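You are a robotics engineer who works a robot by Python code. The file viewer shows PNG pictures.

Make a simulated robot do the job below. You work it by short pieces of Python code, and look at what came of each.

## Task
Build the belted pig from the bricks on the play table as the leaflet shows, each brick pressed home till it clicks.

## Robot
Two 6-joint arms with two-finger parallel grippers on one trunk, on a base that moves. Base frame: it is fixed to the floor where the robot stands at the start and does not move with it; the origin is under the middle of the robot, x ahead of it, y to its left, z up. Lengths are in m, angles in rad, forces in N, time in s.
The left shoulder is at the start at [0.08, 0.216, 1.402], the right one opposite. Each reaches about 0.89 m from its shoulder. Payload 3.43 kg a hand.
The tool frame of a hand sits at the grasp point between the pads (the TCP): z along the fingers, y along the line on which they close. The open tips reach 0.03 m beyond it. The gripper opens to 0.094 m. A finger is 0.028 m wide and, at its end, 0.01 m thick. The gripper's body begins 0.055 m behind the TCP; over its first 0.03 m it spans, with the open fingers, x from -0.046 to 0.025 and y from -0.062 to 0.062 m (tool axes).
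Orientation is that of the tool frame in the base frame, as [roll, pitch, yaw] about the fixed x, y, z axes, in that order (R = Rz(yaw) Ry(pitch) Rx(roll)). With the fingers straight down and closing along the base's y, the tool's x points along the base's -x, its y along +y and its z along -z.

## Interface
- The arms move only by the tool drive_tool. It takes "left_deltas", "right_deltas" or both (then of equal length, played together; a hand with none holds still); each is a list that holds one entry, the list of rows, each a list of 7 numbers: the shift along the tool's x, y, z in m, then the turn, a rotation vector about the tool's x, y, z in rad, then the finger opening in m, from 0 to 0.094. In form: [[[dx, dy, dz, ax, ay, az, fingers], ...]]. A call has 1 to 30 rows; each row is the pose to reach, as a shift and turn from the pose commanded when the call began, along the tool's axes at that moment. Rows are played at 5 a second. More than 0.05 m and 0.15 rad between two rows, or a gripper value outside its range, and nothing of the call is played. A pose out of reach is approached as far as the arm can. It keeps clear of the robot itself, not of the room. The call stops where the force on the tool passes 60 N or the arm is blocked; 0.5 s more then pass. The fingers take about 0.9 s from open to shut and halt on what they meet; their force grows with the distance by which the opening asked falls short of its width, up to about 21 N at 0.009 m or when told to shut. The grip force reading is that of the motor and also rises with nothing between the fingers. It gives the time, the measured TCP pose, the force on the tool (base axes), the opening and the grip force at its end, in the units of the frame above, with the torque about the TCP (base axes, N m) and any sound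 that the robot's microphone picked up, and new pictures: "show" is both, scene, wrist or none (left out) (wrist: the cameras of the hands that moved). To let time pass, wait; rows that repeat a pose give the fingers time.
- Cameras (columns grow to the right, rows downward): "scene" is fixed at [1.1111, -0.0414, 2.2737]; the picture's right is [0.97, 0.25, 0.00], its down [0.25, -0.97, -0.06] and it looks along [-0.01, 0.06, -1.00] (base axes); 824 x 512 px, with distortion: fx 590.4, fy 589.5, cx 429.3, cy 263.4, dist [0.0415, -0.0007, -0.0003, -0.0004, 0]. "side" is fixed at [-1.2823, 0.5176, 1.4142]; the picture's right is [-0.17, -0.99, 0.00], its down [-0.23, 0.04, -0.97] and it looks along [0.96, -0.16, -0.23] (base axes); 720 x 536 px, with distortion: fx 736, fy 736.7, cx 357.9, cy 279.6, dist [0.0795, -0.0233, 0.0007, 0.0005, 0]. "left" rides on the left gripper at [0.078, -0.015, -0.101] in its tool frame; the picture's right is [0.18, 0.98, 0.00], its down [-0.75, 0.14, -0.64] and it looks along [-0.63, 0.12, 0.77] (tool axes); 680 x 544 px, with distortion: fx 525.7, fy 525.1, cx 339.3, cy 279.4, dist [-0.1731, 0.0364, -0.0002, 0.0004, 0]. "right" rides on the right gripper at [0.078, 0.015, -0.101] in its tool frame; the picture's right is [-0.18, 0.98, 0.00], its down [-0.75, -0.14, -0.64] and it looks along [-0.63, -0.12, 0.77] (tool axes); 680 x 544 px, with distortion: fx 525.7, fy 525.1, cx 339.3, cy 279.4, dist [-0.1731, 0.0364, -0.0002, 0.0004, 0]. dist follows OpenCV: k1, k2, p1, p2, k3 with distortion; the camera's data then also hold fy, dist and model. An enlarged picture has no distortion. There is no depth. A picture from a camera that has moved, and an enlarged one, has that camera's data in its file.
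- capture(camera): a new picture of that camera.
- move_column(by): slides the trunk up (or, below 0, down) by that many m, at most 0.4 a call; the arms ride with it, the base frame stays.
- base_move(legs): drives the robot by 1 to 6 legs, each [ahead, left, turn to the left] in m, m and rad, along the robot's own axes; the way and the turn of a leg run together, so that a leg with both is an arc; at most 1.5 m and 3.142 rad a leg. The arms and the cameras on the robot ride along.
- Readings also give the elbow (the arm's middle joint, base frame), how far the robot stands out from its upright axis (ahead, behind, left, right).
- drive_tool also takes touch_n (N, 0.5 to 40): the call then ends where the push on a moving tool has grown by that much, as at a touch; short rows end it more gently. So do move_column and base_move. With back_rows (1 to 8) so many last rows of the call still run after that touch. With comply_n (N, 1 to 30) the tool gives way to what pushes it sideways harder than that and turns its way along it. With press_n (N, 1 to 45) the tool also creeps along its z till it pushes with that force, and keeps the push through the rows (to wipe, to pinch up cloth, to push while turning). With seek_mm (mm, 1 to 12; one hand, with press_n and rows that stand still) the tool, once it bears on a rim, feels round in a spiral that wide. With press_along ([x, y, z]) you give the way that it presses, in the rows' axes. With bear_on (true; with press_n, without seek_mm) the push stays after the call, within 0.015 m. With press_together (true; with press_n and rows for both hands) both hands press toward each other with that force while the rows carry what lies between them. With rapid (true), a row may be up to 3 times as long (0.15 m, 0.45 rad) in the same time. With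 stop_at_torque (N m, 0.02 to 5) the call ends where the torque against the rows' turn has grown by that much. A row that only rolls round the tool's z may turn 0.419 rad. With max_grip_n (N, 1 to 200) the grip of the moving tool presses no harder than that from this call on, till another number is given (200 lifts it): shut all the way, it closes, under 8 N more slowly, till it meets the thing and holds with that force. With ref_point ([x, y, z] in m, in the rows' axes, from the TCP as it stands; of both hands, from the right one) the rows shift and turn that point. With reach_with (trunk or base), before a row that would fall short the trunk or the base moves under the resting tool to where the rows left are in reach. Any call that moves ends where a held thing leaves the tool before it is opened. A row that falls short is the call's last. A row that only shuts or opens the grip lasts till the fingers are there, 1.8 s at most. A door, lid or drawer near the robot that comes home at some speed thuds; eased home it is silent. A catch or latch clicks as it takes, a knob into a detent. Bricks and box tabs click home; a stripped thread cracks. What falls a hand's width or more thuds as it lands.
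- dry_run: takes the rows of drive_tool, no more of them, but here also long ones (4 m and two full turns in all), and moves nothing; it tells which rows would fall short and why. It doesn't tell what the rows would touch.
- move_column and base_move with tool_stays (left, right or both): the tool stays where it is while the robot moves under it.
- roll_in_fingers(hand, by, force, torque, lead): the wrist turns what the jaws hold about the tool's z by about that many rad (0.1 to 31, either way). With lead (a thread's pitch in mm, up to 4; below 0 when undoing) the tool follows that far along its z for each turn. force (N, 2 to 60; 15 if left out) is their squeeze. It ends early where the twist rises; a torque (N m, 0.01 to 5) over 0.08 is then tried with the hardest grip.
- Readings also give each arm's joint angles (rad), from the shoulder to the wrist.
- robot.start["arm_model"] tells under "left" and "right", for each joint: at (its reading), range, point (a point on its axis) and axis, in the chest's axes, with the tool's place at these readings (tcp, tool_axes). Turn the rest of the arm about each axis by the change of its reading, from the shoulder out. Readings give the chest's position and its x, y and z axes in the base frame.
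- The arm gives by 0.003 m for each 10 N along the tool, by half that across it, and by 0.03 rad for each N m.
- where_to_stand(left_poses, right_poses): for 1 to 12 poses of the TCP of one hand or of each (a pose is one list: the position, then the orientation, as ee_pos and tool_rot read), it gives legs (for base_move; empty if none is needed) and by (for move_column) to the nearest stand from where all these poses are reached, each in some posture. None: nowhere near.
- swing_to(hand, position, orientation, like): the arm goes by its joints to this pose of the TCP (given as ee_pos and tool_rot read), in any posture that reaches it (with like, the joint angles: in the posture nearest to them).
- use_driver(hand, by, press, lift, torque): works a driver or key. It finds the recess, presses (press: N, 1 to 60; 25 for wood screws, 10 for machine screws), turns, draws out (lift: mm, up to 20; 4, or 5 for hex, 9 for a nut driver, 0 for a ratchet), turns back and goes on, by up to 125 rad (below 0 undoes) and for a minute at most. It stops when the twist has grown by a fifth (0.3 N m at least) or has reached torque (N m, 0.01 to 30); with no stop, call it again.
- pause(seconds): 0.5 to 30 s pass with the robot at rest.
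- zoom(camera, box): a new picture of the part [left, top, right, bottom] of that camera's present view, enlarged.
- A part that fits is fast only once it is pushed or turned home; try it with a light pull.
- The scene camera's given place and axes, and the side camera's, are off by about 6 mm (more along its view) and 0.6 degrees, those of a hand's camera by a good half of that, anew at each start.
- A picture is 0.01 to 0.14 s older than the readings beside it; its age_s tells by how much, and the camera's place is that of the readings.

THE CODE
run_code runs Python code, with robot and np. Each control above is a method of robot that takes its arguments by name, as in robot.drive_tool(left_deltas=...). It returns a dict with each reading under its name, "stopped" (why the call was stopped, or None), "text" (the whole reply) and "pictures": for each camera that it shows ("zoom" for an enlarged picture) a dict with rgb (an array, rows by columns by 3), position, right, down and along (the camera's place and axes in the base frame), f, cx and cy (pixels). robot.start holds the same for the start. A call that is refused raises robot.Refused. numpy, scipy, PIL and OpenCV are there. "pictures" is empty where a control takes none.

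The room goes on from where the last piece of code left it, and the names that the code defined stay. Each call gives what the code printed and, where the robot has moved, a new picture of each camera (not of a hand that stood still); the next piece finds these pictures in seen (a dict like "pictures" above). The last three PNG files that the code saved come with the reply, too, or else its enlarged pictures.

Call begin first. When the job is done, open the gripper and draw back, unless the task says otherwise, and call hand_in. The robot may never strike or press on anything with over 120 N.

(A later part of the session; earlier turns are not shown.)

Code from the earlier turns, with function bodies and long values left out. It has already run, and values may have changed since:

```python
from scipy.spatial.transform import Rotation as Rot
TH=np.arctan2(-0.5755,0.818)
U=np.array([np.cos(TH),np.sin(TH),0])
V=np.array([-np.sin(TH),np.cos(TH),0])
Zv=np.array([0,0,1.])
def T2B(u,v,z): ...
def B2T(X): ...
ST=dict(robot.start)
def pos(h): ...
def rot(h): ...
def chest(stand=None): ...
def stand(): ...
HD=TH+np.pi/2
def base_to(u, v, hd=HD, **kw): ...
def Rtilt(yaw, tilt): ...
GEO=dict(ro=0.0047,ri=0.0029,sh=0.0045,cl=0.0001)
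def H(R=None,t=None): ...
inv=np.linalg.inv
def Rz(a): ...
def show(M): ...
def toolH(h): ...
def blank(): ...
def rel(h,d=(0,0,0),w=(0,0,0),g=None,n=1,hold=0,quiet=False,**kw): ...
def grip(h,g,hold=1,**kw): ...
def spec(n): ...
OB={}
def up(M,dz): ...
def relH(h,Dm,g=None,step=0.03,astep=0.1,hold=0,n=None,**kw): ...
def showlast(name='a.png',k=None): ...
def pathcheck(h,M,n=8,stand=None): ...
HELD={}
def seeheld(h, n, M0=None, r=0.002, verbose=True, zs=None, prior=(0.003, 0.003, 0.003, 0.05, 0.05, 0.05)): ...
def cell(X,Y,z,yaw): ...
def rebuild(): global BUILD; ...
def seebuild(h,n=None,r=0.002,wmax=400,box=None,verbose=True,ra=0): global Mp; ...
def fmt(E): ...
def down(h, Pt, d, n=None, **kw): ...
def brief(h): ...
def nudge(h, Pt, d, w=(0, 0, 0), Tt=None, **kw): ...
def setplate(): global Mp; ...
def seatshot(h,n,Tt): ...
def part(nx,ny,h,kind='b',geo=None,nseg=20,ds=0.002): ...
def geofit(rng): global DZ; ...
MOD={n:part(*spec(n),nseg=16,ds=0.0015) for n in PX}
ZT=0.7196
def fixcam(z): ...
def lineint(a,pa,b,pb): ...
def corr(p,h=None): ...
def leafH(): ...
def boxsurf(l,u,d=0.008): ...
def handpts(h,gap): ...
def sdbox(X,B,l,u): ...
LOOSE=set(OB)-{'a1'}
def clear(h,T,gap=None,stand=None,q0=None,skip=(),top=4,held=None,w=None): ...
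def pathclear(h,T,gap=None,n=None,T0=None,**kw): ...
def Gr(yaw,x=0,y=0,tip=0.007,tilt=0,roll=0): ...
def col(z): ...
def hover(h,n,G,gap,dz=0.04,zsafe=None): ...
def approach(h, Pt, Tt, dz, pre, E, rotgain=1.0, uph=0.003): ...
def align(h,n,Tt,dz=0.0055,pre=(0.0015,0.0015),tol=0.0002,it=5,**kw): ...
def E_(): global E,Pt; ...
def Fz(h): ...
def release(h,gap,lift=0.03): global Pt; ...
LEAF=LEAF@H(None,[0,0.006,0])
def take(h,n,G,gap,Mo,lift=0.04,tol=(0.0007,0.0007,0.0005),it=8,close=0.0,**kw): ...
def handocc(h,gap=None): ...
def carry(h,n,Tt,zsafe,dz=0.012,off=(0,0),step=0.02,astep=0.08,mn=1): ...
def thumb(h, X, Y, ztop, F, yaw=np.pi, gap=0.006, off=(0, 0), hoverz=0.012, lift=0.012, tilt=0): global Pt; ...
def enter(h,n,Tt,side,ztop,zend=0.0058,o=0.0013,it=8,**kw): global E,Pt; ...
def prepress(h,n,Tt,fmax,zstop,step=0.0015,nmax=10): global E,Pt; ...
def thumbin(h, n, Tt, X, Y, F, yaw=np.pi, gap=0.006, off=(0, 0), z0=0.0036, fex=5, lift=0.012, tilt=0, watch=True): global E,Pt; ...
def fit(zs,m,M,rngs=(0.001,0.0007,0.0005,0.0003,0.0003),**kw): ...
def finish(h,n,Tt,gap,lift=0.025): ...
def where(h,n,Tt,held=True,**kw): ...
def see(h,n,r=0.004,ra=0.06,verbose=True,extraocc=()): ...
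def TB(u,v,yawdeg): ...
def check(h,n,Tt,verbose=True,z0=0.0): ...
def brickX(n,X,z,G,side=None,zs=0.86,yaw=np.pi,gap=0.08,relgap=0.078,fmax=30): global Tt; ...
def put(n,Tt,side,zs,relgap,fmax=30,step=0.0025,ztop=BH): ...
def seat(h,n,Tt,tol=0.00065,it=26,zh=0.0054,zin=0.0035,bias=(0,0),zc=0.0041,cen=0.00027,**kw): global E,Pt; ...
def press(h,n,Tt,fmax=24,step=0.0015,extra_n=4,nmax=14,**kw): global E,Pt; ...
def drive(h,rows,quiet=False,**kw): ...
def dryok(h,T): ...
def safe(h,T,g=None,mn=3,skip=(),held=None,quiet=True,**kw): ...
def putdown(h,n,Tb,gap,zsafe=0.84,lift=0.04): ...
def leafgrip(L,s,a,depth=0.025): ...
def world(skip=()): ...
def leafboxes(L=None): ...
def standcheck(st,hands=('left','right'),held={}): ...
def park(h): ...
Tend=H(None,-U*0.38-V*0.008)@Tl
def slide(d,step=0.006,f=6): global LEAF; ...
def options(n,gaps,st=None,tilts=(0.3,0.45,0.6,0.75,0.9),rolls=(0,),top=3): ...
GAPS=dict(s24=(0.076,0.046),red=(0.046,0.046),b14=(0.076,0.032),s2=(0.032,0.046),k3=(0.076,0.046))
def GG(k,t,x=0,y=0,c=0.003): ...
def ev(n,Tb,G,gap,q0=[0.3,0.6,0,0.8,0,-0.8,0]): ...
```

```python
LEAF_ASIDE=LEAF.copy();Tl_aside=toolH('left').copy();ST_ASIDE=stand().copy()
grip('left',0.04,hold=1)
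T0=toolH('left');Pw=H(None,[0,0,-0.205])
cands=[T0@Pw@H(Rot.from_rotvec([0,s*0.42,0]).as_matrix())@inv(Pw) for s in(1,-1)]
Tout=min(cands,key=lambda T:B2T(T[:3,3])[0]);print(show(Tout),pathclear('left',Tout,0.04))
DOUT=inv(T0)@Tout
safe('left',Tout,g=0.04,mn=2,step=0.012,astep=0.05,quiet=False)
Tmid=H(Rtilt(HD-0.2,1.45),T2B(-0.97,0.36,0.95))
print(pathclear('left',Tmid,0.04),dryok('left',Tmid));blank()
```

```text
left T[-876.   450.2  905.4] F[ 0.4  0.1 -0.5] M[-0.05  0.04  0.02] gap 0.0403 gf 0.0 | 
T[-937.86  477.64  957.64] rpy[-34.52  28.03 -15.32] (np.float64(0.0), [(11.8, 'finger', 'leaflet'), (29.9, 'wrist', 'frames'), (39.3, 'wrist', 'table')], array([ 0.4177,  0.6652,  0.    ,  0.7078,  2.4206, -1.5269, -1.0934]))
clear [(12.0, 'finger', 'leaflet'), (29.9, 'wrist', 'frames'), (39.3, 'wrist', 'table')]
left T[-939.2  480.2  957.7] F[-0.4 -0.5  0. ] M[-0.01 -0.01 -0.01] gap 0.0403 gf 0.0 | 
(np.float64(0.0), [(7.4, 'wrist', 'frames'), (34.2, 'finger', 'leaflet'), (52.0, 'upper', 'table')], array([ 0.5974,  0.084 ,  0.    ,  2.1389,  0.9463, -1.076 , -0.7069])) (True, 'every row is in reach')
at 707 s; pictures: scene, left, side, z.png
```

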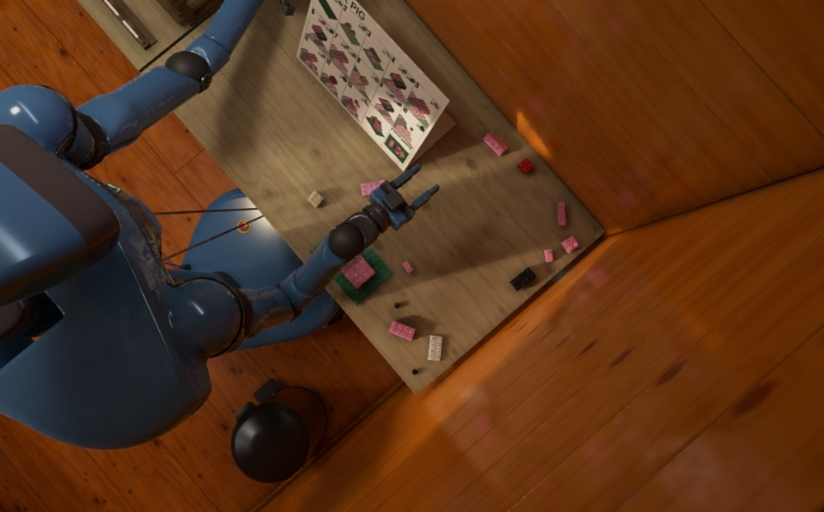

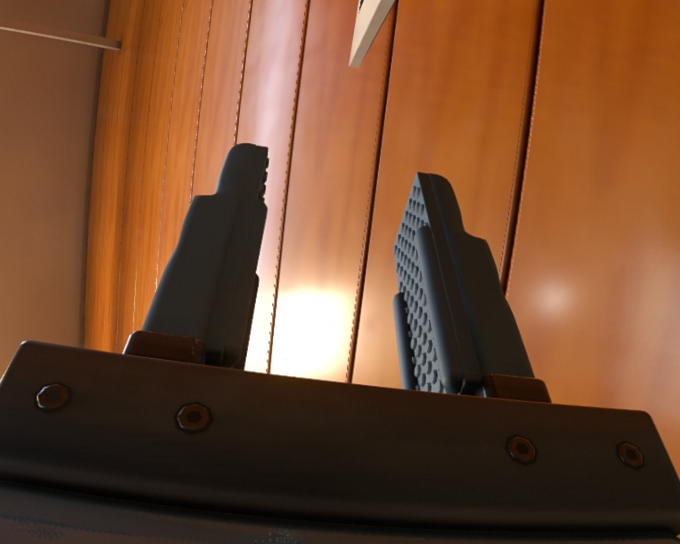

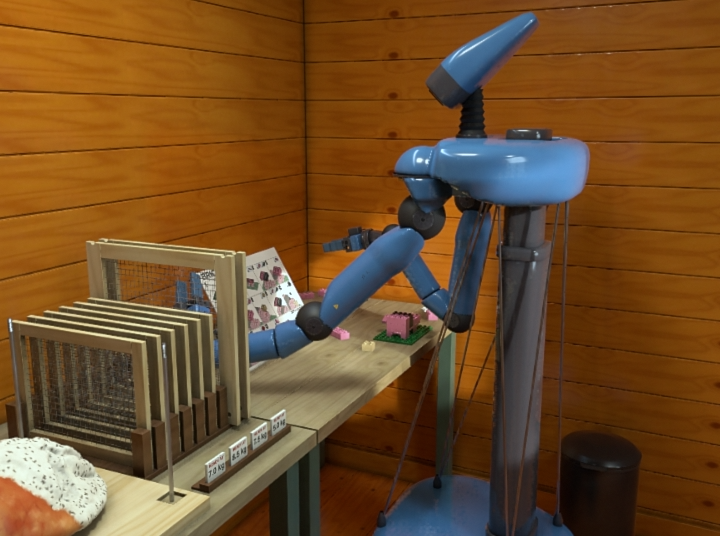

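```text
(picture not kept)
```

```python
def chain(h,Ts,gap,held=None):
    T0=toolH(h);q=ST[h+'_joint angles'];keep=ST[h+'_joint angles'];out=[]
    for T in Ts:
        ST[h+'_joint angles']=list(q);e,w,q=pathclear(h,T,gap,T0=T0,held=held);out.append((e,w[:2]));T0=T
    ST[h+'_joint angles']=keep;return out
W1=H(None,U*0.005-V*0.09+Zv*0.06)@Tout
W2=H(None,U*0.10-V*0.13+Zv*0.09)@Tout
c,Rc=chest();W3=H(Rtilt(stand()[2],1.35),c+Rc@np.array([0.53,0.22,-0.18]))
for o in chain('left',[W1,W2,W3],0.04):print(o)
```

```text
(np.float64(0.0), [(27.2, 'finger', 'leaflet'), (31.9, 'wrist', 'frames')])
(np.float64(0.0), [(47.7, 'upper', 'table'), (53.7, 'wrist', 'frames')])
(np.float64(0.0), [(51.1, 'upper', 'table'), (101.8, 'body', 'leaflet')])
at 707 s; pictures: none, as the robot has not moved
```

```python
for T in(W1,W2,W3): safe('left',T,g=0.04,step=0.025,astep=0.08)
LWAY=[W1.copy(),W2.copy(),W3.copy()]
G=GG(2,0.5)
Tg=up(OB['s24']@G,0.04)
Wp=H(Tg[:3,:3],T2B(-0.33,0.50,0.90))
for o in chain('right',[Wp,Tg],0.076):print(o)
safe('right',Wp,g=0.076)
Mo,i=hover('right','s24',G,0.076);showlast()
```

```text
(np.float64(0.0), [(1.0, 'upper', 'pigstuds-k2'), (3.1, 'upper', 'pig-k2')])
(np.float64(0.0), [(20.9, 'finger', 's24'), (41.8, 'finger', 'red')])
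Traceback (most recent call last):
  File "code87", line 8, in <module>
    safe('right',Wp,g=0.076)
    ~~~~^^^^^^^^^^^^^^^^^^^^
  File "code74", line 12, in safe
    if e>0.0015 or w[0][0]<mn: raise RuntimeError(f'unsafe {e} {w} {q}')
                               ^^^^^^^^^^^^^^^^^^^^^^^^^^^^^^^^^^^^^^^^^
RuntimeError: unsafe 0.0 [(1.0, 'upper', 'pigstuds-k2'), (3.1, 'upper', 'pig-k2'), (7.9, 'upper', 'pig-p2')] [ 0.1268  0.6727  0.      1.5779  0.1003 -1.7588 -0.1631]
at 715 s; pictures: scene, left, side
```

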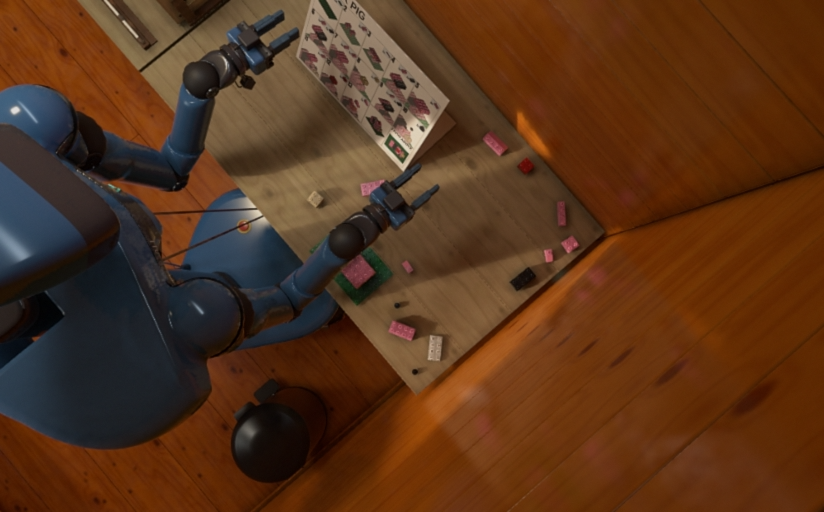

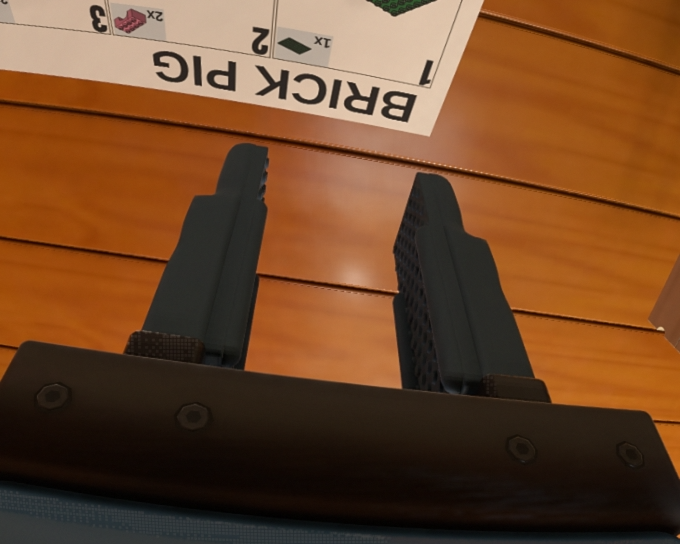

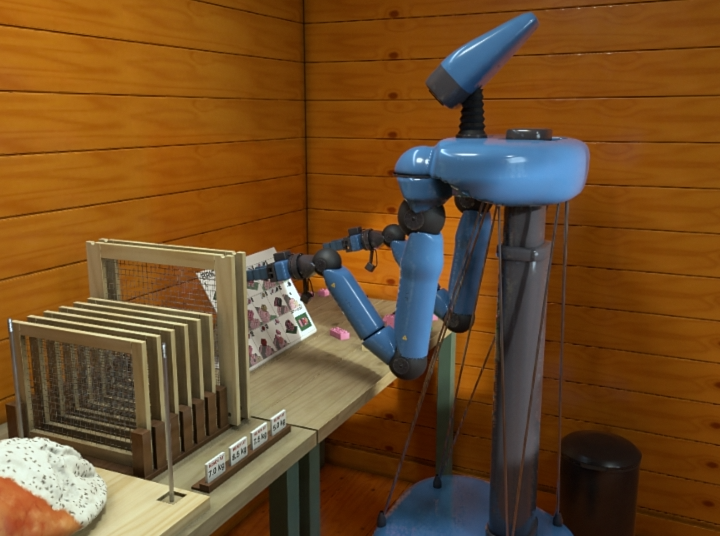

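```python
def ev(n,Tb,G,gap,st=None,q0=[0.3,0.6,0,0.8,0,-0.8,0]):
    e,q,res=clear('right',Tb@G,gap,skip=[n],top=4,q0=q0,stand=st);return round(float(e),3),np.round(q[[0,1,3,4,5,6]],2).tolist(),[r for r in res if not(r[1]=='finger' and r[2]=='table')][:2]
for st in([-0.53,-0.175,HD,1.24],[-0.53,-0.175,HD,1.19]):
    print(st,standcheck(st))
    print('s24',ev('s24',OB['s24'],GG(2,0.55),0.076,st))
    print('red',ev('red',OB['red'],GG(0,0.65),0.046,st))
    print('b14',ev('b14',OB['b14'],GG(0,0.8),0.076,st))
    print('k3',ev('k3',OB['k3'],GG(2,0.3),0.076,st))
    print('s2',ev('s2',OB['s2'],GG(2,0.35),0.03,st))
```

```text
[-0.53, -0.175, np.float64(0.9576949726808207), 1.24] {'left': [(116.2, 'upper', 'table'), (129.3, 'finger', 'leaflet')], 'right': [(106.9, 'forearm', 'pigstuds-k2'), (107.1, 'upper', 'pig-k2')]}
s24 (0.0, [-0.05, 0.68, 0.84, 0.02, -0.97, -0.04], [(30.3, 'finger', 'red'), (44.5, 'finger', 'wallB')])
red (0.0, [0.11, 0.7, 0.76, 0.13, -0.83, -0.21], [(27.6, 'finger', 's24'), (29.5, 'finger', 'wallB')])
b14 (0.0, [0.19, 0.78, 0.55, -0.57, -0.67, 0.81], [(16.4, 'finger', 'wallB'), (16.5, 'finger', 'pink22')])
k3 (0.0, [0.39, 0.6, 1.05, -0.28, -1.55, 1.21], [(24.2, 'finger', 's2'), (37.4, 'body', 'wallR')])
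s2 (0.039, [0.32, 1.05, 0.22, -0.34, -1.23, 1.87], [(9.3, 'finger', 'pink22'), (16.6, 'body', 'wallR')])
[-0.53, -0.175, np.float64(0.9576949726808207), 1.19] {'left': [(72.8, 'upper', 'table'), (104.6, 'finger', 'leaflet')], 'right': [(69.4, 'forearm', 'pig-k2'), (69.8, 'forearm', 'pigstuds-k2')]}
s24 (0.0, [-0.05, 0.67, 1.02, 0.02, -1.14, -0.03], [(30.3, 'finger', 'red'), (44.5, 'finger', 'wallB')])
red (0.0, [0.11, 0.68, 0.97, 0.11, -1.01, -0.18], [(27.6, 'finger', 's24'), (29.5, 'finger', 'wallB')])
b14 (0.0, [0.19, 0.71, 0.85, -0.45, -0.87, 0.66], [(16.4, 'finger', 'wallB'), (16.5, 'finger', 'pink22')])
k3 (0.0, [0.39, 0.61, 1.2, -0.28, -1.69, 1.17], [(24.2, 'finger', 's2'), (37.4, 'body', 'wallR')])
s2 (0.025, [0.31, 1.12, 0.22, -0.34, -1.34, 1.85], [(9.3, 'finger', 'pink22'), (16.6, 'body', 'wallR')])
at 715 s; pictures: none, as the robot has not moved
```

```python
col(1.24);base_to(-0.53,-0.178,stand()[2])
G=GG(2,0.55);Tg=up(OB['s24']@G,0.04)
Wp=H(Tg[:3,:3],T2B(-0.32,0.50,0.88))
for o in chain('right',[Wp,Tg],0.076):print(o)
safe('right',Wp,g=0.076,mn=15)
Mo,i=hover('right','s24',G,0.076);showlast()
```

```text
column 1.2394 None 
stand [-0.5286 -0.1808  0.962   1.2402] None 
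(np.float64(0.0), [(68.0, 'upper', 'pigstuds-k2'), (69.2, 'upper', 'pig-k2')])
(np.float64(0.0), [(20.9, 'finger', 's24'), (41.7, 'finger', 'red')])
see s24 T[-355.16  599.59  720.51] rpy[  0.     0.   -85.24] {'n': 328, 'inl': 0.81, 'rms': 0.06}
at 722 s; pictures: scene, right, left, side, a.png
```

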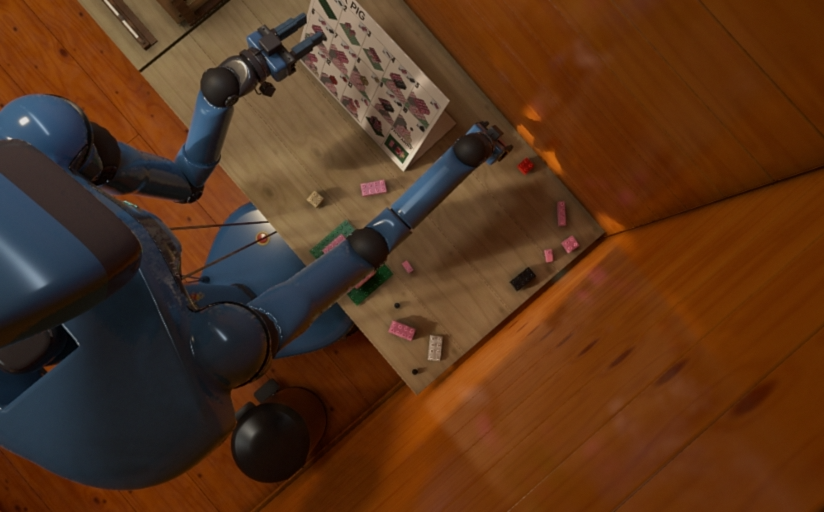

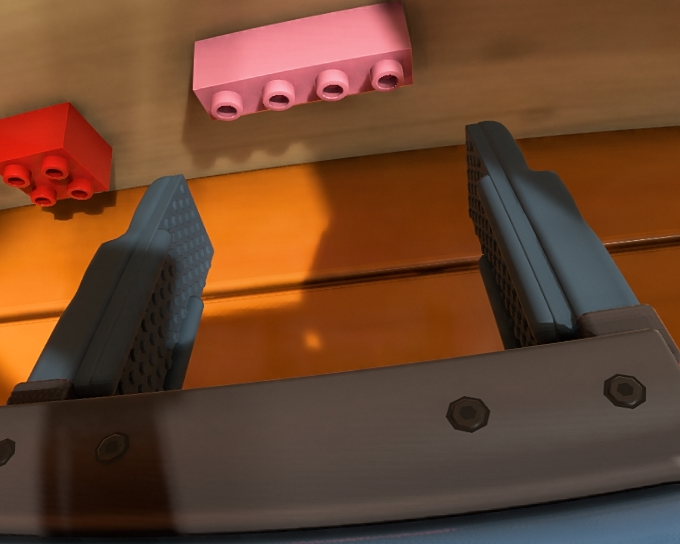

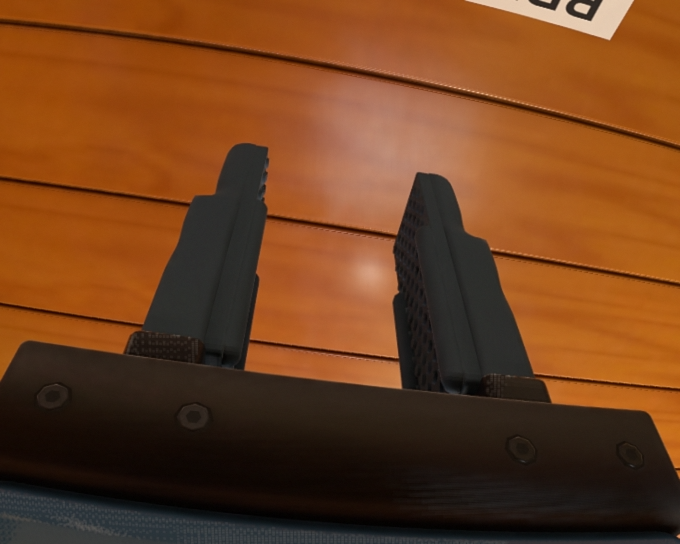

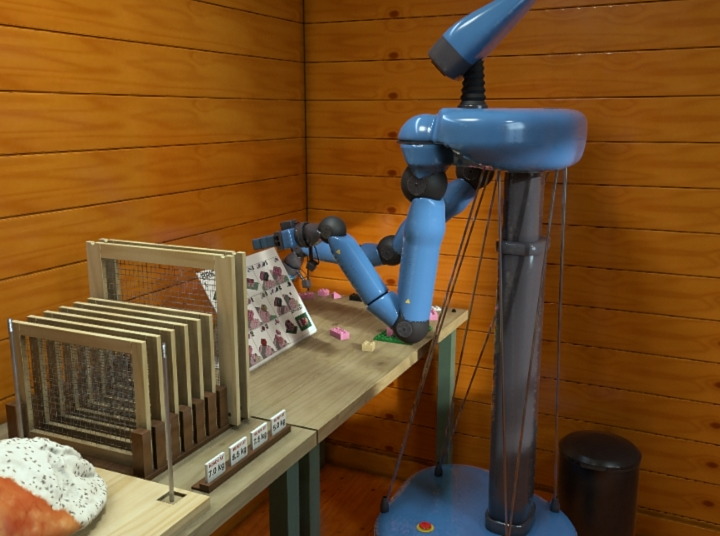

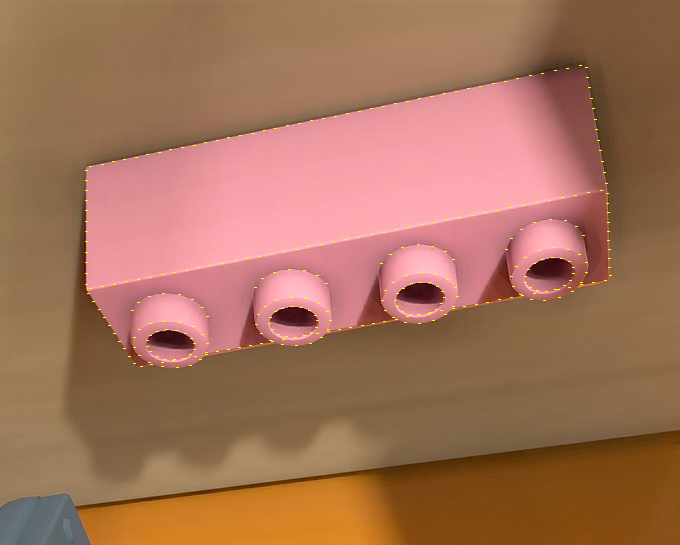

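```python
take('right','s24',G,0.076,Mo,tol=(0.001,0.001,0.001),lift=0.025,max_grip_n=200)
putdown('right','s24',TB(-0.36,0.30,-90),0.078,zsafe=0.785)
G=GG(0,0.65)
Mo,i=hover('right','red',G,0.048,dz=0.035,zsafe=0.80);assert i['inl']>0.6;showlast()
take('right','red',G,0.048,Mo,tol=(0.001,0.001,0.001),lift=0.03)
putdown('right','red',TB(-0.255,0.305,90),0.048,zsafe=0.785)
```

```text
clear 0.0 [(3.3, 'finger', 'table'), (30.4, 'finger', 'red'), (44.3, 'finger', 'wallB')]
  grasp err d(mm)[-0.7   0.51  0.6 ] rot(deg)[0.06 0.16 0.01] 0.9 1
right T[-353.7  583.   757. ] F[ 0.2 -0.1  0.4] M[ 0.01 -0.07 -0.01] gap 0.063 gf 20.6 | 
held s24 tip in part [ 0.29  0.47 10.95] tool z in part [-30.58   0.49] look yaw 179.56 {'n': 306, 'inl': 0.93, 'rms': 0.054}
right T[-360.3  285.7  757.1] F[-0.5  0.4  1. ] M[0.   0.06 0.  ] gap 0.063 gf 20.9 | stopped in row 4 (right hand): touch
see red T[-255.5   619.74  720.17] rpy[ 0.    0.   92.45] {'n': 286, 'inl': 0.87, 'rms': 0.053}
clear 0.0 [(3.2, 'finger', 'table'), (27.9, 'finger', 'wallB'), (86.2, 'finger', 'b14')]
  grasp err d(mm)[ 0.06  0.03 -0.26] rot(deg)[ 0.23  0.04 -0.25] 0.86 2
right T[-258.2  601.7  755.3] F[0.1 0.1 0.1] M[ 0.01 -0.02 -0.01] gap 0.0308 gf 21.3 | 
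held red tip in part [ 1.32 -0.59 10.9 ] tool z in part [35.17 -0.21] look yaw -0.28 {'n': 215, 'inl': 0.89, 'rms': 0.06}
right T[-256.3  287.8  755.9] F[0.2 0.3 0.1] M[0.03 0.02 0.01] gap 0.0308 gf 21.0 | stopped in row 5 (right hand): touch
at 751 s; pictures: scene, right, side, a.png
```

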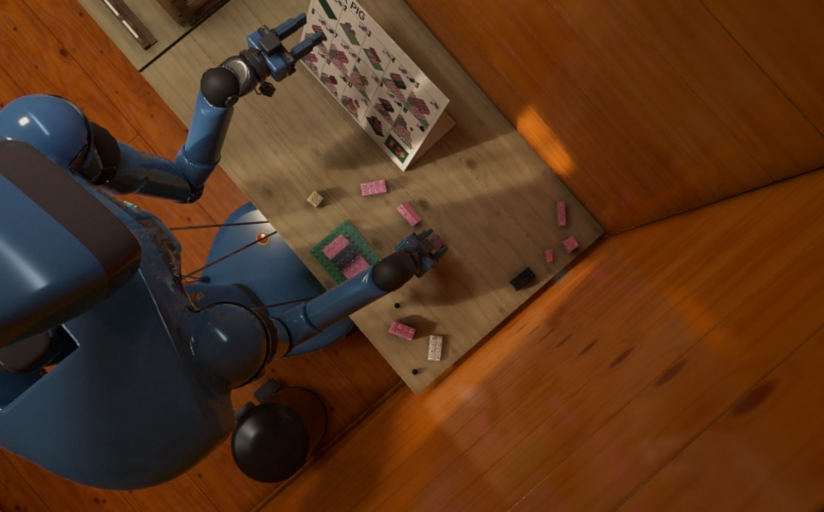

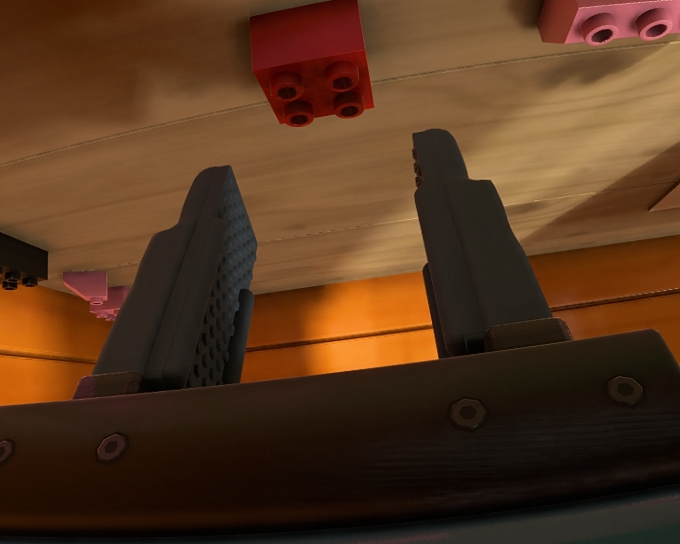

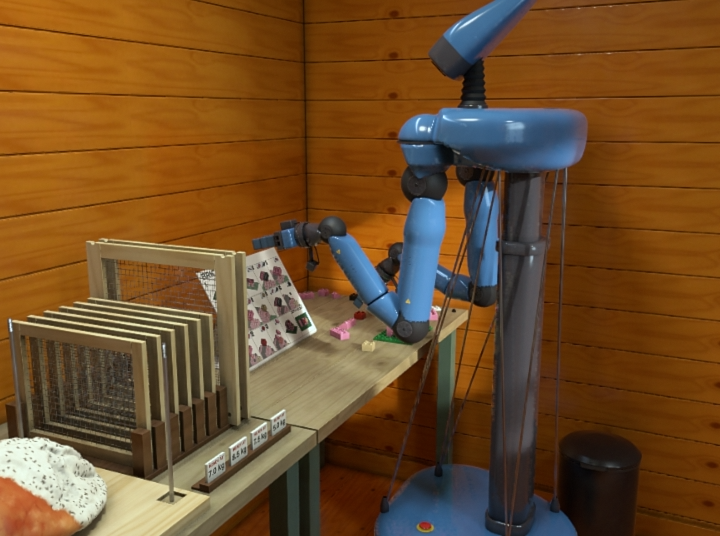

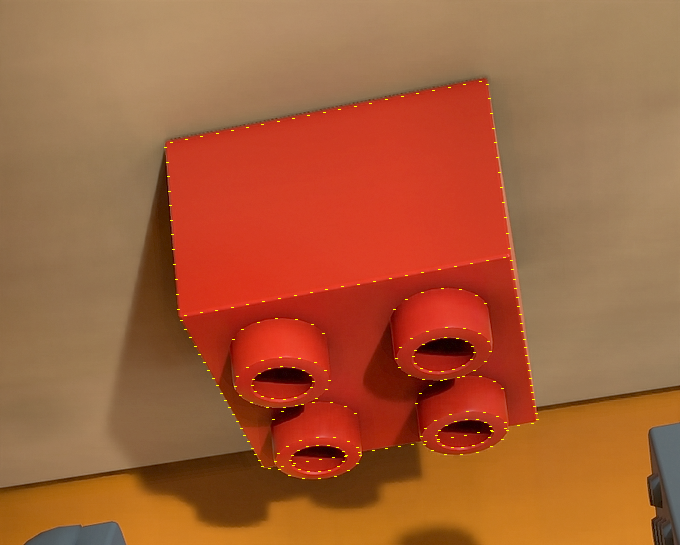

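```python
G=GG(2,0.3)
Mo,i=hover('right','k3',G,0.076,dz=0.035,zsafe=0.80);assert i['inl']>0.6
take('right','k3',G,0.076,Mo,tol=(0.001,0.001,0.001),lift=0.03)
print(ev('k3',TB(-0.14,0.215,240),G,0.076))
putdown('right','k3',TB(-0.14,0.215,240),0.078,zsafe=0.785,lift=0.03)
G=GG(0,0.8,x=0.004);Tg=up(OB['b14']@G,0.035)
safe('right',H(Tg[:3,:3],T2B(-0.14,0.47,0.80)),g=0.076,quiet=False)
Mo,i=hover('right','b14',G,0.076,dz=0.035);showlast()
```

```text
see k3 T[-34.38 415.31 718.91] rpy[  0.     0.   178.55] {'n': 505, 'inl': 0.93, 'rms': 0.068}
clear 0.0 [(3.3, 'finger', 'table'), (24.8, 'finger', 's2'), (37.1, 'body', 'wallR')]
  grasp err d(mm)[-0.37 -0.93  0.13] rot(deg)[0.28 0.05 0.17] 0.86 0
right T[-44.6 418.7 756.4] F[-0.1  0.1  0.1] M[-0.01 -0.01  0.03] gap 0.0632 gf 21.0 | 
held k3 tip in part [0.13 0.34 6.76] tool z in part [-17.36  -0.01] look yaw 179.81 {'n': 466, 'inl': 0.92, 'rms': 0.057}
(0.0, [0.51, -0.16, 2.09, -0.01, -1.63, 0.02], [(41.2, 'finger', 'white'), (41.7, 'finger', 's1')])
right T[-145.2  206.8  755.2] F[ 0.7 -0.5  0.7] M[0.02 0.05 0.02] gap 0.0632 gf 20.5 | stopped in row 8 (right hand): touch
clear [(12.1, 'finger', 'k3'), (35.1, 'finger', 'table'), (55.1, 'finger', 'red')]
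right T[-138.   471.8  796.5] F[-0.  -0.5  0.5] M[-0.   -0.01  0.03] gap 0.0761 gf 0.0 | 
see b14 T[-98.64 607.34 719.69] rpy[ 0.    0.   52.14] {'n': 328, 'inl': 0.9, 'rms': 0.07}
at 772 s; pictures: scene, right, side, a.png
```

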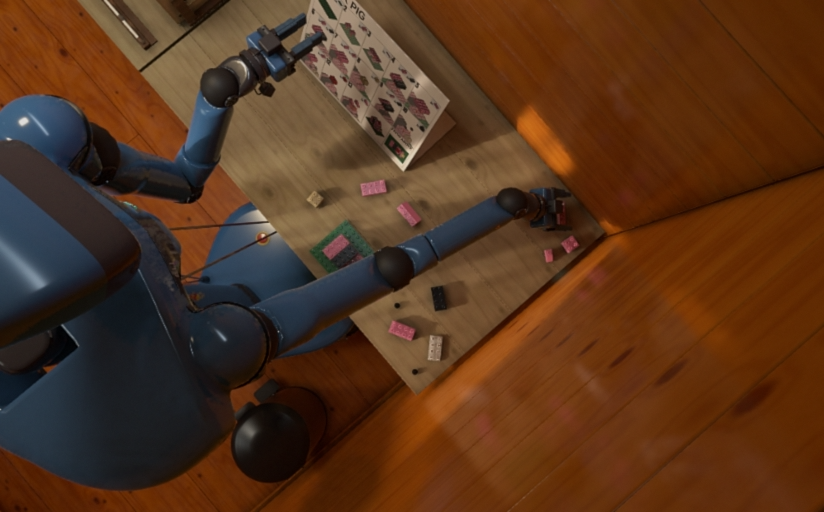

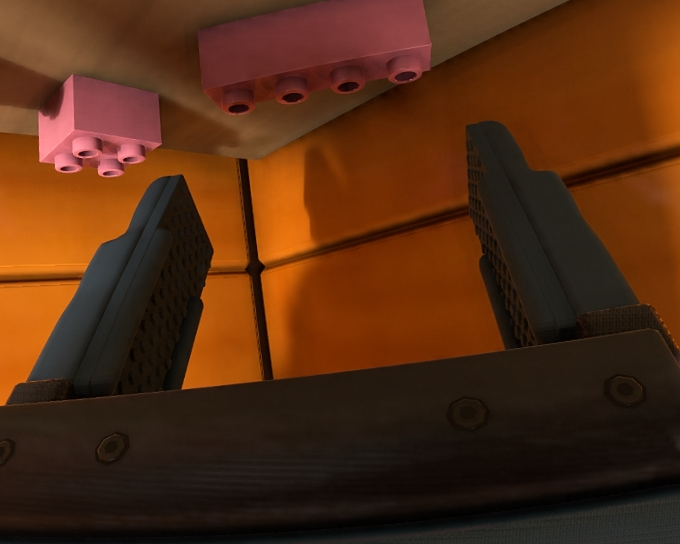

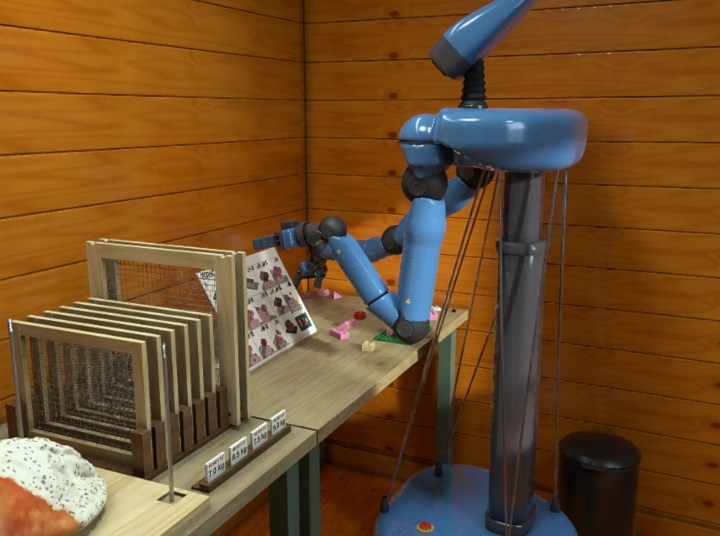

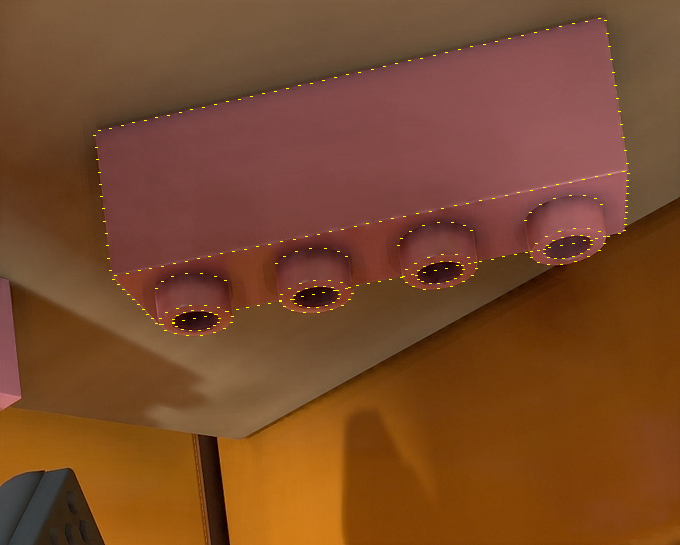

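```python
take('right','b14',G,0.076,Mo,tol=(0.001,0.001,0.001),lift=0.025)
print(ev('b14',TB(-0.155,0.315,90),G,0.078))
putdown('right','b14',TB(-0.155,0.315,90),0.078,zsafe=0.78,lift=0.035)
for t in(0.45,0.55,0.65): print(ev('s2',OB['s2'],GG(3,t,y=-0.004,c=0.0012),0.046))
G=GG(3,0.55,y=-0.004,c=0.0012)
Mo,i=hover('right','s2',G,0.046,dz=0.035,zsafe=0.79);showlast()
```

```text
clear 0.0 [(3.2, 'finger', 'table'), (11.4, 'finger', 'wallB'), (14.1, 'finger', 'pink22')]
  grasp err d(mm)[-0.03  0.03  0.45] rot(deg)[ 0.31 -0.19  0.46] 0.84 2
right T[-110.1  591.2  753.5] F[-0.2  0.2  0.2] M[-0.02  0.01  0.01] gap 0.0629 gf 20.6 | 
held b14 tip in part [ 4.06 -0.45 12.46] tool z in part [40.89 -0.77] look yaw -0.32 {'n': 310, 'inl': 0.83, 'rms': 0.062}
(0.0, [0.57, -0.17, 1.92, 0.45, -1.08, -0.64], [(29.5, 'cam', 'k3'), (29.7, 'finger', 'red')])
right T[-155.3  298.3  753.6] F[-0.4  0.6  0.4] M[0.04 0.   0.  ] gap 0.0629 gf 20.7 | stopped in row 9 (right hand): touch
(0.0, [0.42, 0.66, 0.9, -0.06, -1.12, 0.13], [(2.5, 'body', 'wallR'), (22.6, 'finger', 'pink22')])
(0.0, [0.41, 0.58, 1.01, -0.08, -1.05, 0.14], [(7.4, 'body', 'wallR'), (23.3, 'finger', 'pink22')])
(0.0, [0.41, 0.52, 1.09, -0.1, -0.96, 0.16], [(12.2, 'body', 'wallR'), (24.1, 'finger', 'pink22')])
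see s2 T[-37.53 507.36 721.06] rpy[ -0.    -0.   149.41] {'n': 151, 'inl': 0.75, 'rms': 0.065}
at 788 s; pictures: scene, right, side, a.png
```

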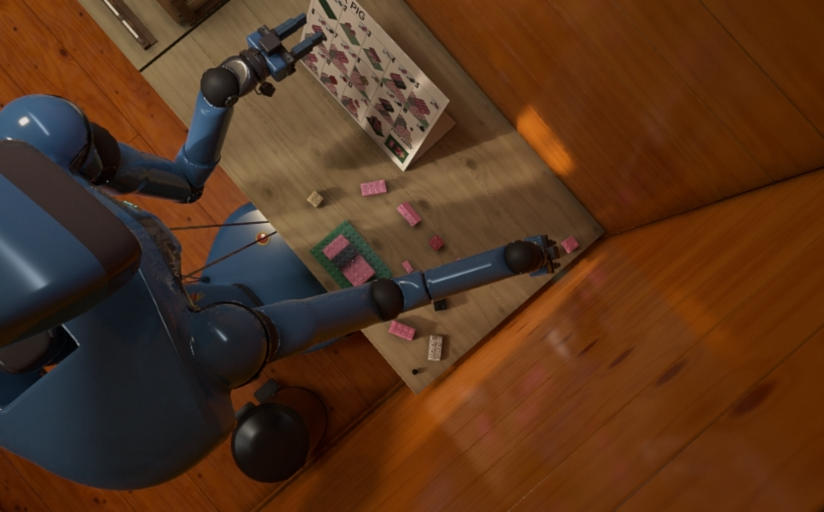

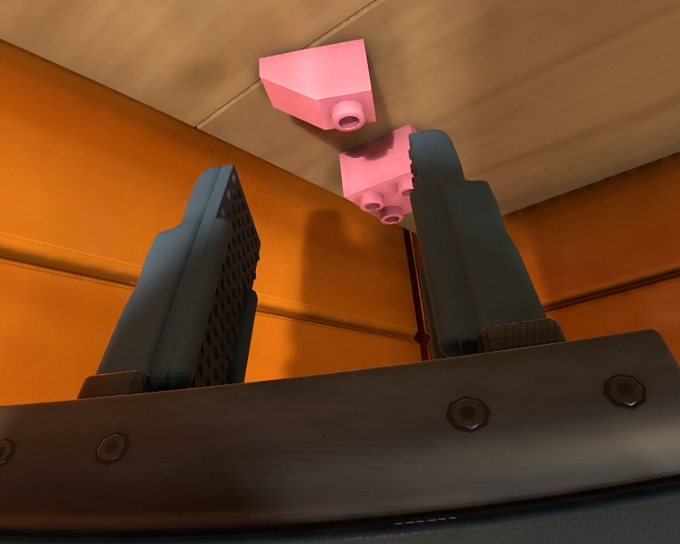

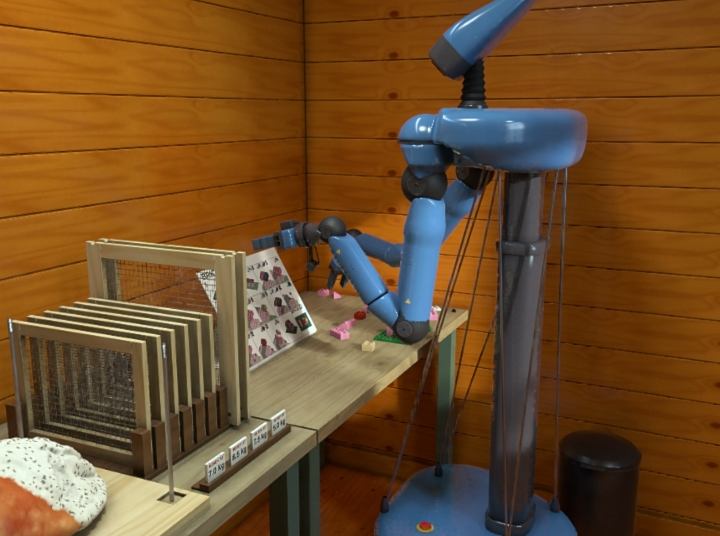

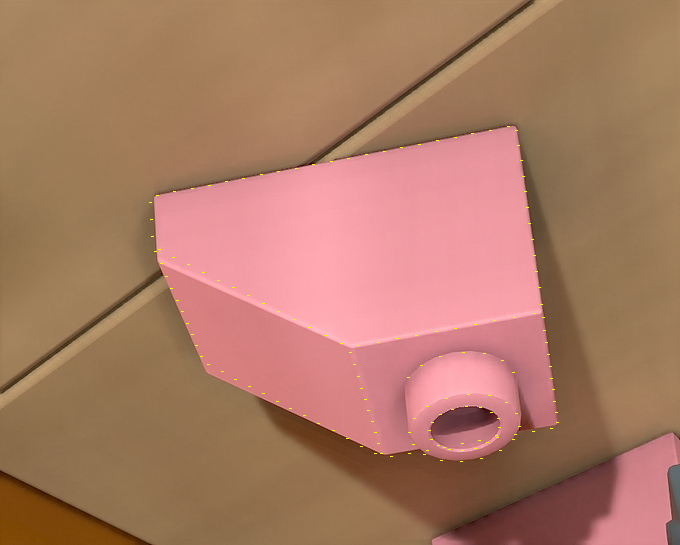

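```python
GEO['lip']=0.0064
for n in('s1','s2','s24'):MOD[n]=part(*spec(n),nseg=24 if n!='s24' else 16,ds=0.001)
Mo,i=see('right','s2',r=0.002)
G=GG(3,0.62,y=-0.008,c=0.0014);print(ev('s2',OB['s2'],G,0.044))
Mo,i=hover('right','s2',G,0.044,dz=0.025)
take('right','s2',G,0.044,Mo,tol=(0.0008,0.0008,0.0006),lift=0.005,max_grip_n=10)
Tb=TB(-0.19,0.43,149.4);Tg=up(Tb,0.004)@inv(HELD['right'])
safe('right',Tg,held=('s2',HELD['right']),mn=1,step=0.012,quiet=False);seeheld('right','s2',r=0)
putdown('right','s2',Tb,0.046,zsafe=0.70,lift=0.035);blank()
```

```text
see s2 T[-37.41 507.61 720.83] rpy[  0.     0.   149.49] {'n': 230, 'inl': 0.84, 'rms': 0.059}
(0.0, [0.41, 0.55, 1.05, -0.09, -0.98, 0.15], [(9.1, 'body', 'wallR'), (20.7, 'finger', 'pink22')])
see s2 T[-37.23 507.77 720.37] rpy[  0.    0.  149.6] {'n': 230, 'inl': 0.83, 'rms': 0.065}
clear 0.0 [(1.6, 'finger', 'table'), (8.8, 'body', 'wallR'), (20.5, 'finger', 'pink22')]
  grasp err d(mm)[-0.1  -0.19 -0.52] rot(deg)[ 0.11 -0.08 -0.03] 0.87 0
right T[-42.5 500.8 754. ] F[ 0.  -0.2  0.3] M[0.01 0.01 0.  ] gap 0.0315 gf 8.4 | 
held s2 tip in part [-0.26 -7.5   9.74] tool z in part [  0.39 -33.53] look yaw -90.04 {'n': 191, 'inl': 0.87, 'rms': 0.061}
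clear [(4.0, 'held', 'table'), (26.0, 'body', 'wallR'), (30.2, 'cam', 'red')]
right T[-196.7  419.2  760. ] F[-0.8  0.1 -0.3] M[-0.02 -0.04  0.01] gap 0.0315 gf 7.9 | 
held s2 tip in part [-0.31 -7.51  9.73] tool z in part [  0.24 -33.43] look yaw -90.13 {'n': 191, 'inl': 0.92, 'rms': 0.061}
Traceback (most recent call last):
  File "code93", line 10, in <module>
    putdown('right','s2',Tb,0.046,zsafe=0.70,lift=0.035);blank()
    ~~~~~~~^^^^^^^^^^^^^^^^^^^^^^^^^^^^^^^^^^^^^^^^^^^^^
  File "code74", line 20, in putdown
    safe(h,up(Tg,max(0,zsafe-Tg[2,3])),held=hd,mn=5,step=0.03,astep=0.1);safe(h,Tg,held=hd,mn=1,hold=1,step=0.02)
    ~~~~^^^^^^^^^^^^^^^^^^^^^^^^^^^^^^^^^^^^^^^^^^^^^^^^^^^^^^^^^^^^^^^^
  File "code74", line 12, in safe
    if e>0.0015 or w[0][0]<mn: raise RuntimeError(f'unsafe {e} {w} {q}')
                               ^^^^^^^^^^^^^^^^^^^^^^^^^^^^^^^^^^^^^^^^^
RuntimeError: unsafe 0.0 [(4.0, 'held', 'table'), (30.5, 'cam', 'red'), (49.4, 'body', 'b14')] [ 0.1465  0.1843  0.      1.6096 -0.2355 -1.2159  0.4086]
at 798 s; pictures: scene, right, side, 1854_zoom.png, 1857_zoom.png, 1860_zoom.png
```

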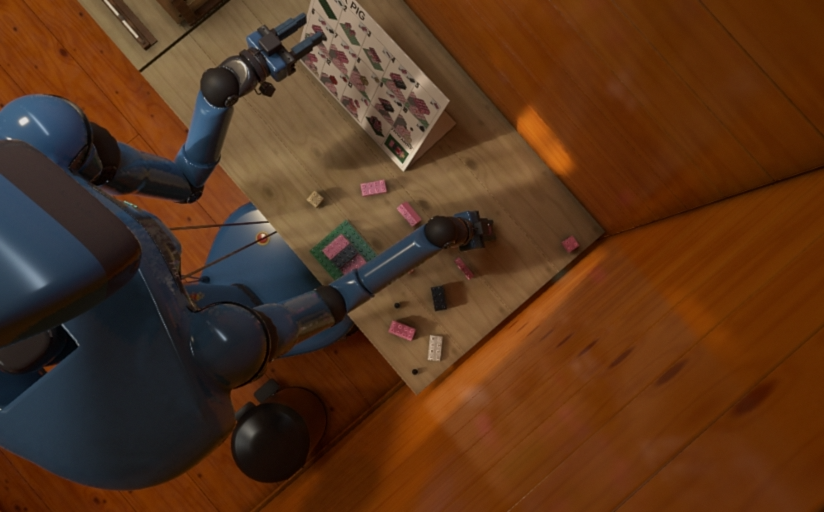

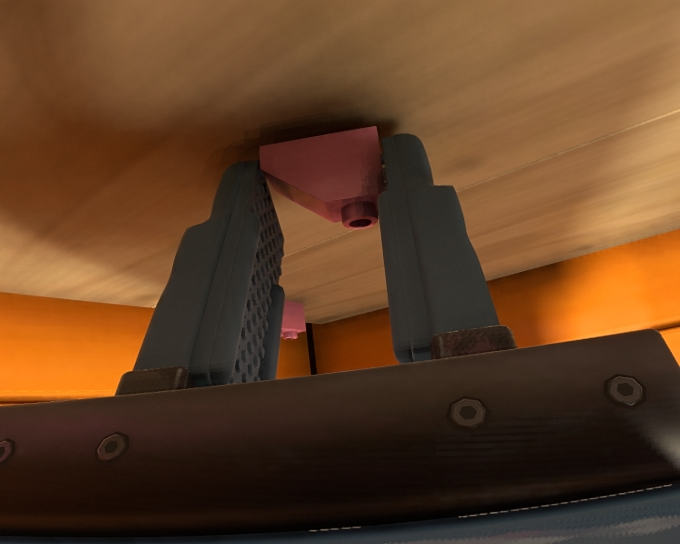

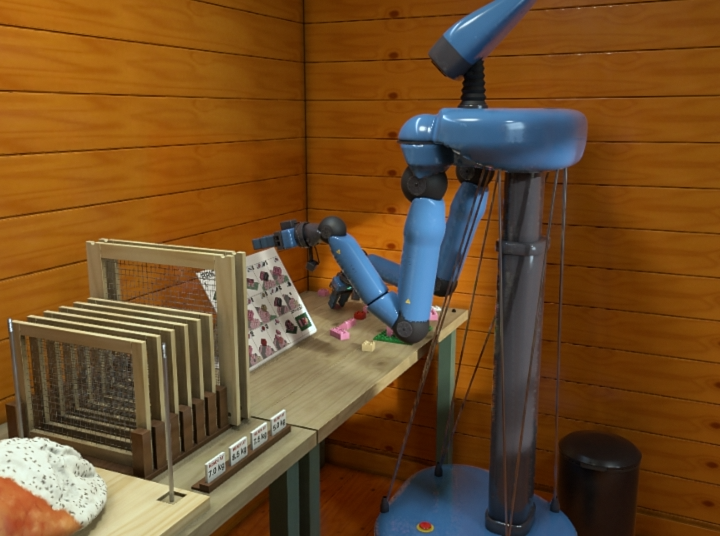

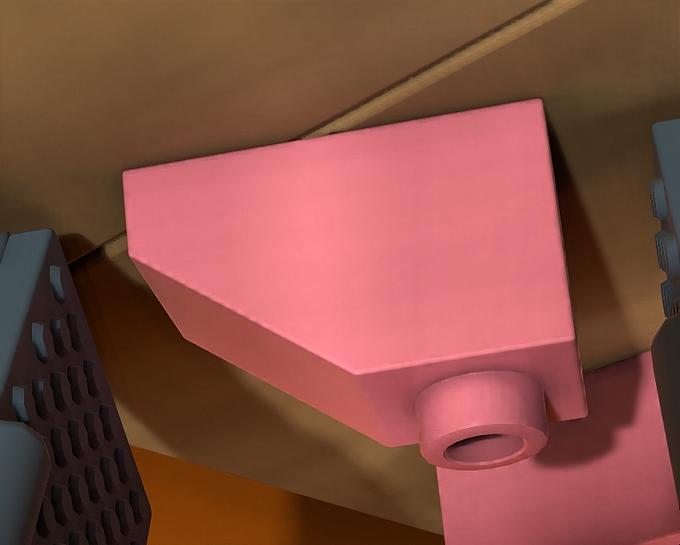

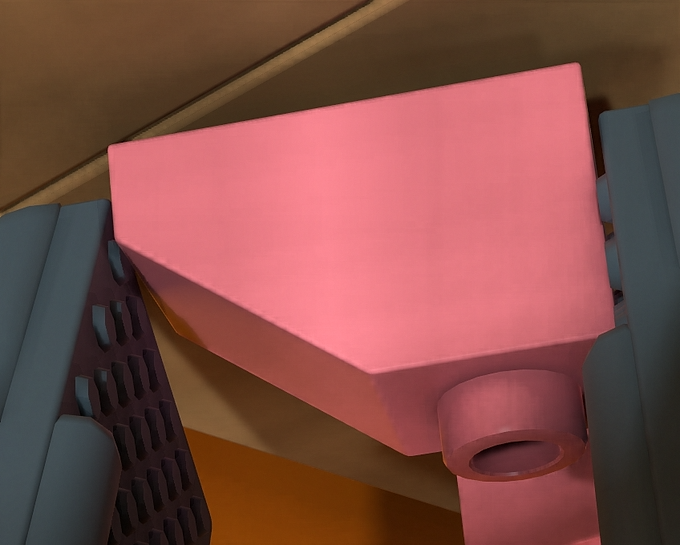

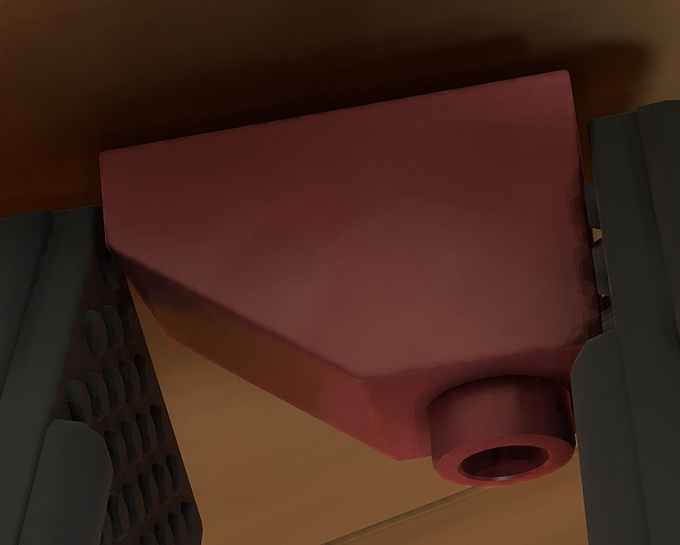

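```python
r=rel('right',rot('right').T@[0,0,-0.009],n=12,touch_n=1.5,quiet=True);assert r['stopped']
Ob=toolH('right')@HELD['right'];OB['s2']=H(Rz(np.arctan2(Ob[1,0],Ob[0,0])),[Ob[0,3],Ob[1,3],ZT]);LOOSE.add('s2')
grip('right',0.046,hold=1,quiet=True);rel('right',rot('right').T@[0,0,0.04],n=3,hold=1,quiet=True)
G=Gr(0,tip=0.004,tilt=0.0);print(ev('s2',OB['s2'],G,0.034))
Mo,i=hover('right','s2',G,0.034,dz=0.035);assert i['inl']>0.6
take('right','s2',G,0.034,Mo,tol=(0.001,0.001,0.001),lift=0.03,max_grip_n=14)
Tb=TB(-0.345,0.228,180);print(ev('s2',Tb,G,0.03))
```

```text
right T[-195.5  419.8  754.1] F[-0.3  1.   1.3] M[ 0.01 -0.04  0.02] gap 0.0315 gf 8.4 | stopped in row 9 (right hand): touch
(0.0, [0.23, 0.55, 1.16, 0.0, -1.71, -1.27], [(68.6, 'finger', 'b14'), (84.4, 'finger', 'red')])
see s2 T[-189.88  430.34  719.  ] rpy[  0.     0.   149.81] {'n': 200, 'inl': 0.91, 'rms': 0.063}
clear 0.0 [(4.3, 'finger', 'table'), (69.9, 'finger', 'b14'), (86.2, 'finger', 'red')]
  grasp err d(mm)[0.3  1.   0.15] rot(deg)[0.22 0.21 0.19] 0.92 0
right T[-189.4  429.6  754.4] F[0.2 0.  0.2] M[ 0.03 -0.04  0.03] gap 0.0151 gf 13.3 | 
held s2 tip in part [-0.01 -0.5   3.99] tool z in part [ 1.41 -1.43] look yaw -0.29 {'n': 91, 'inl': 0.88, 'rms': 0.066}
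(0.0, [-0.09, -0.05, 2.0, 0.0, -1.95, -1.48], [(26.3, 'finger', 's24'), (33.6, 'finger', 'plate')])
at 811 s; pictures: scene, right, side, 1869_zoom.png, 1871_zoom.png, 1874_zoom.png
```

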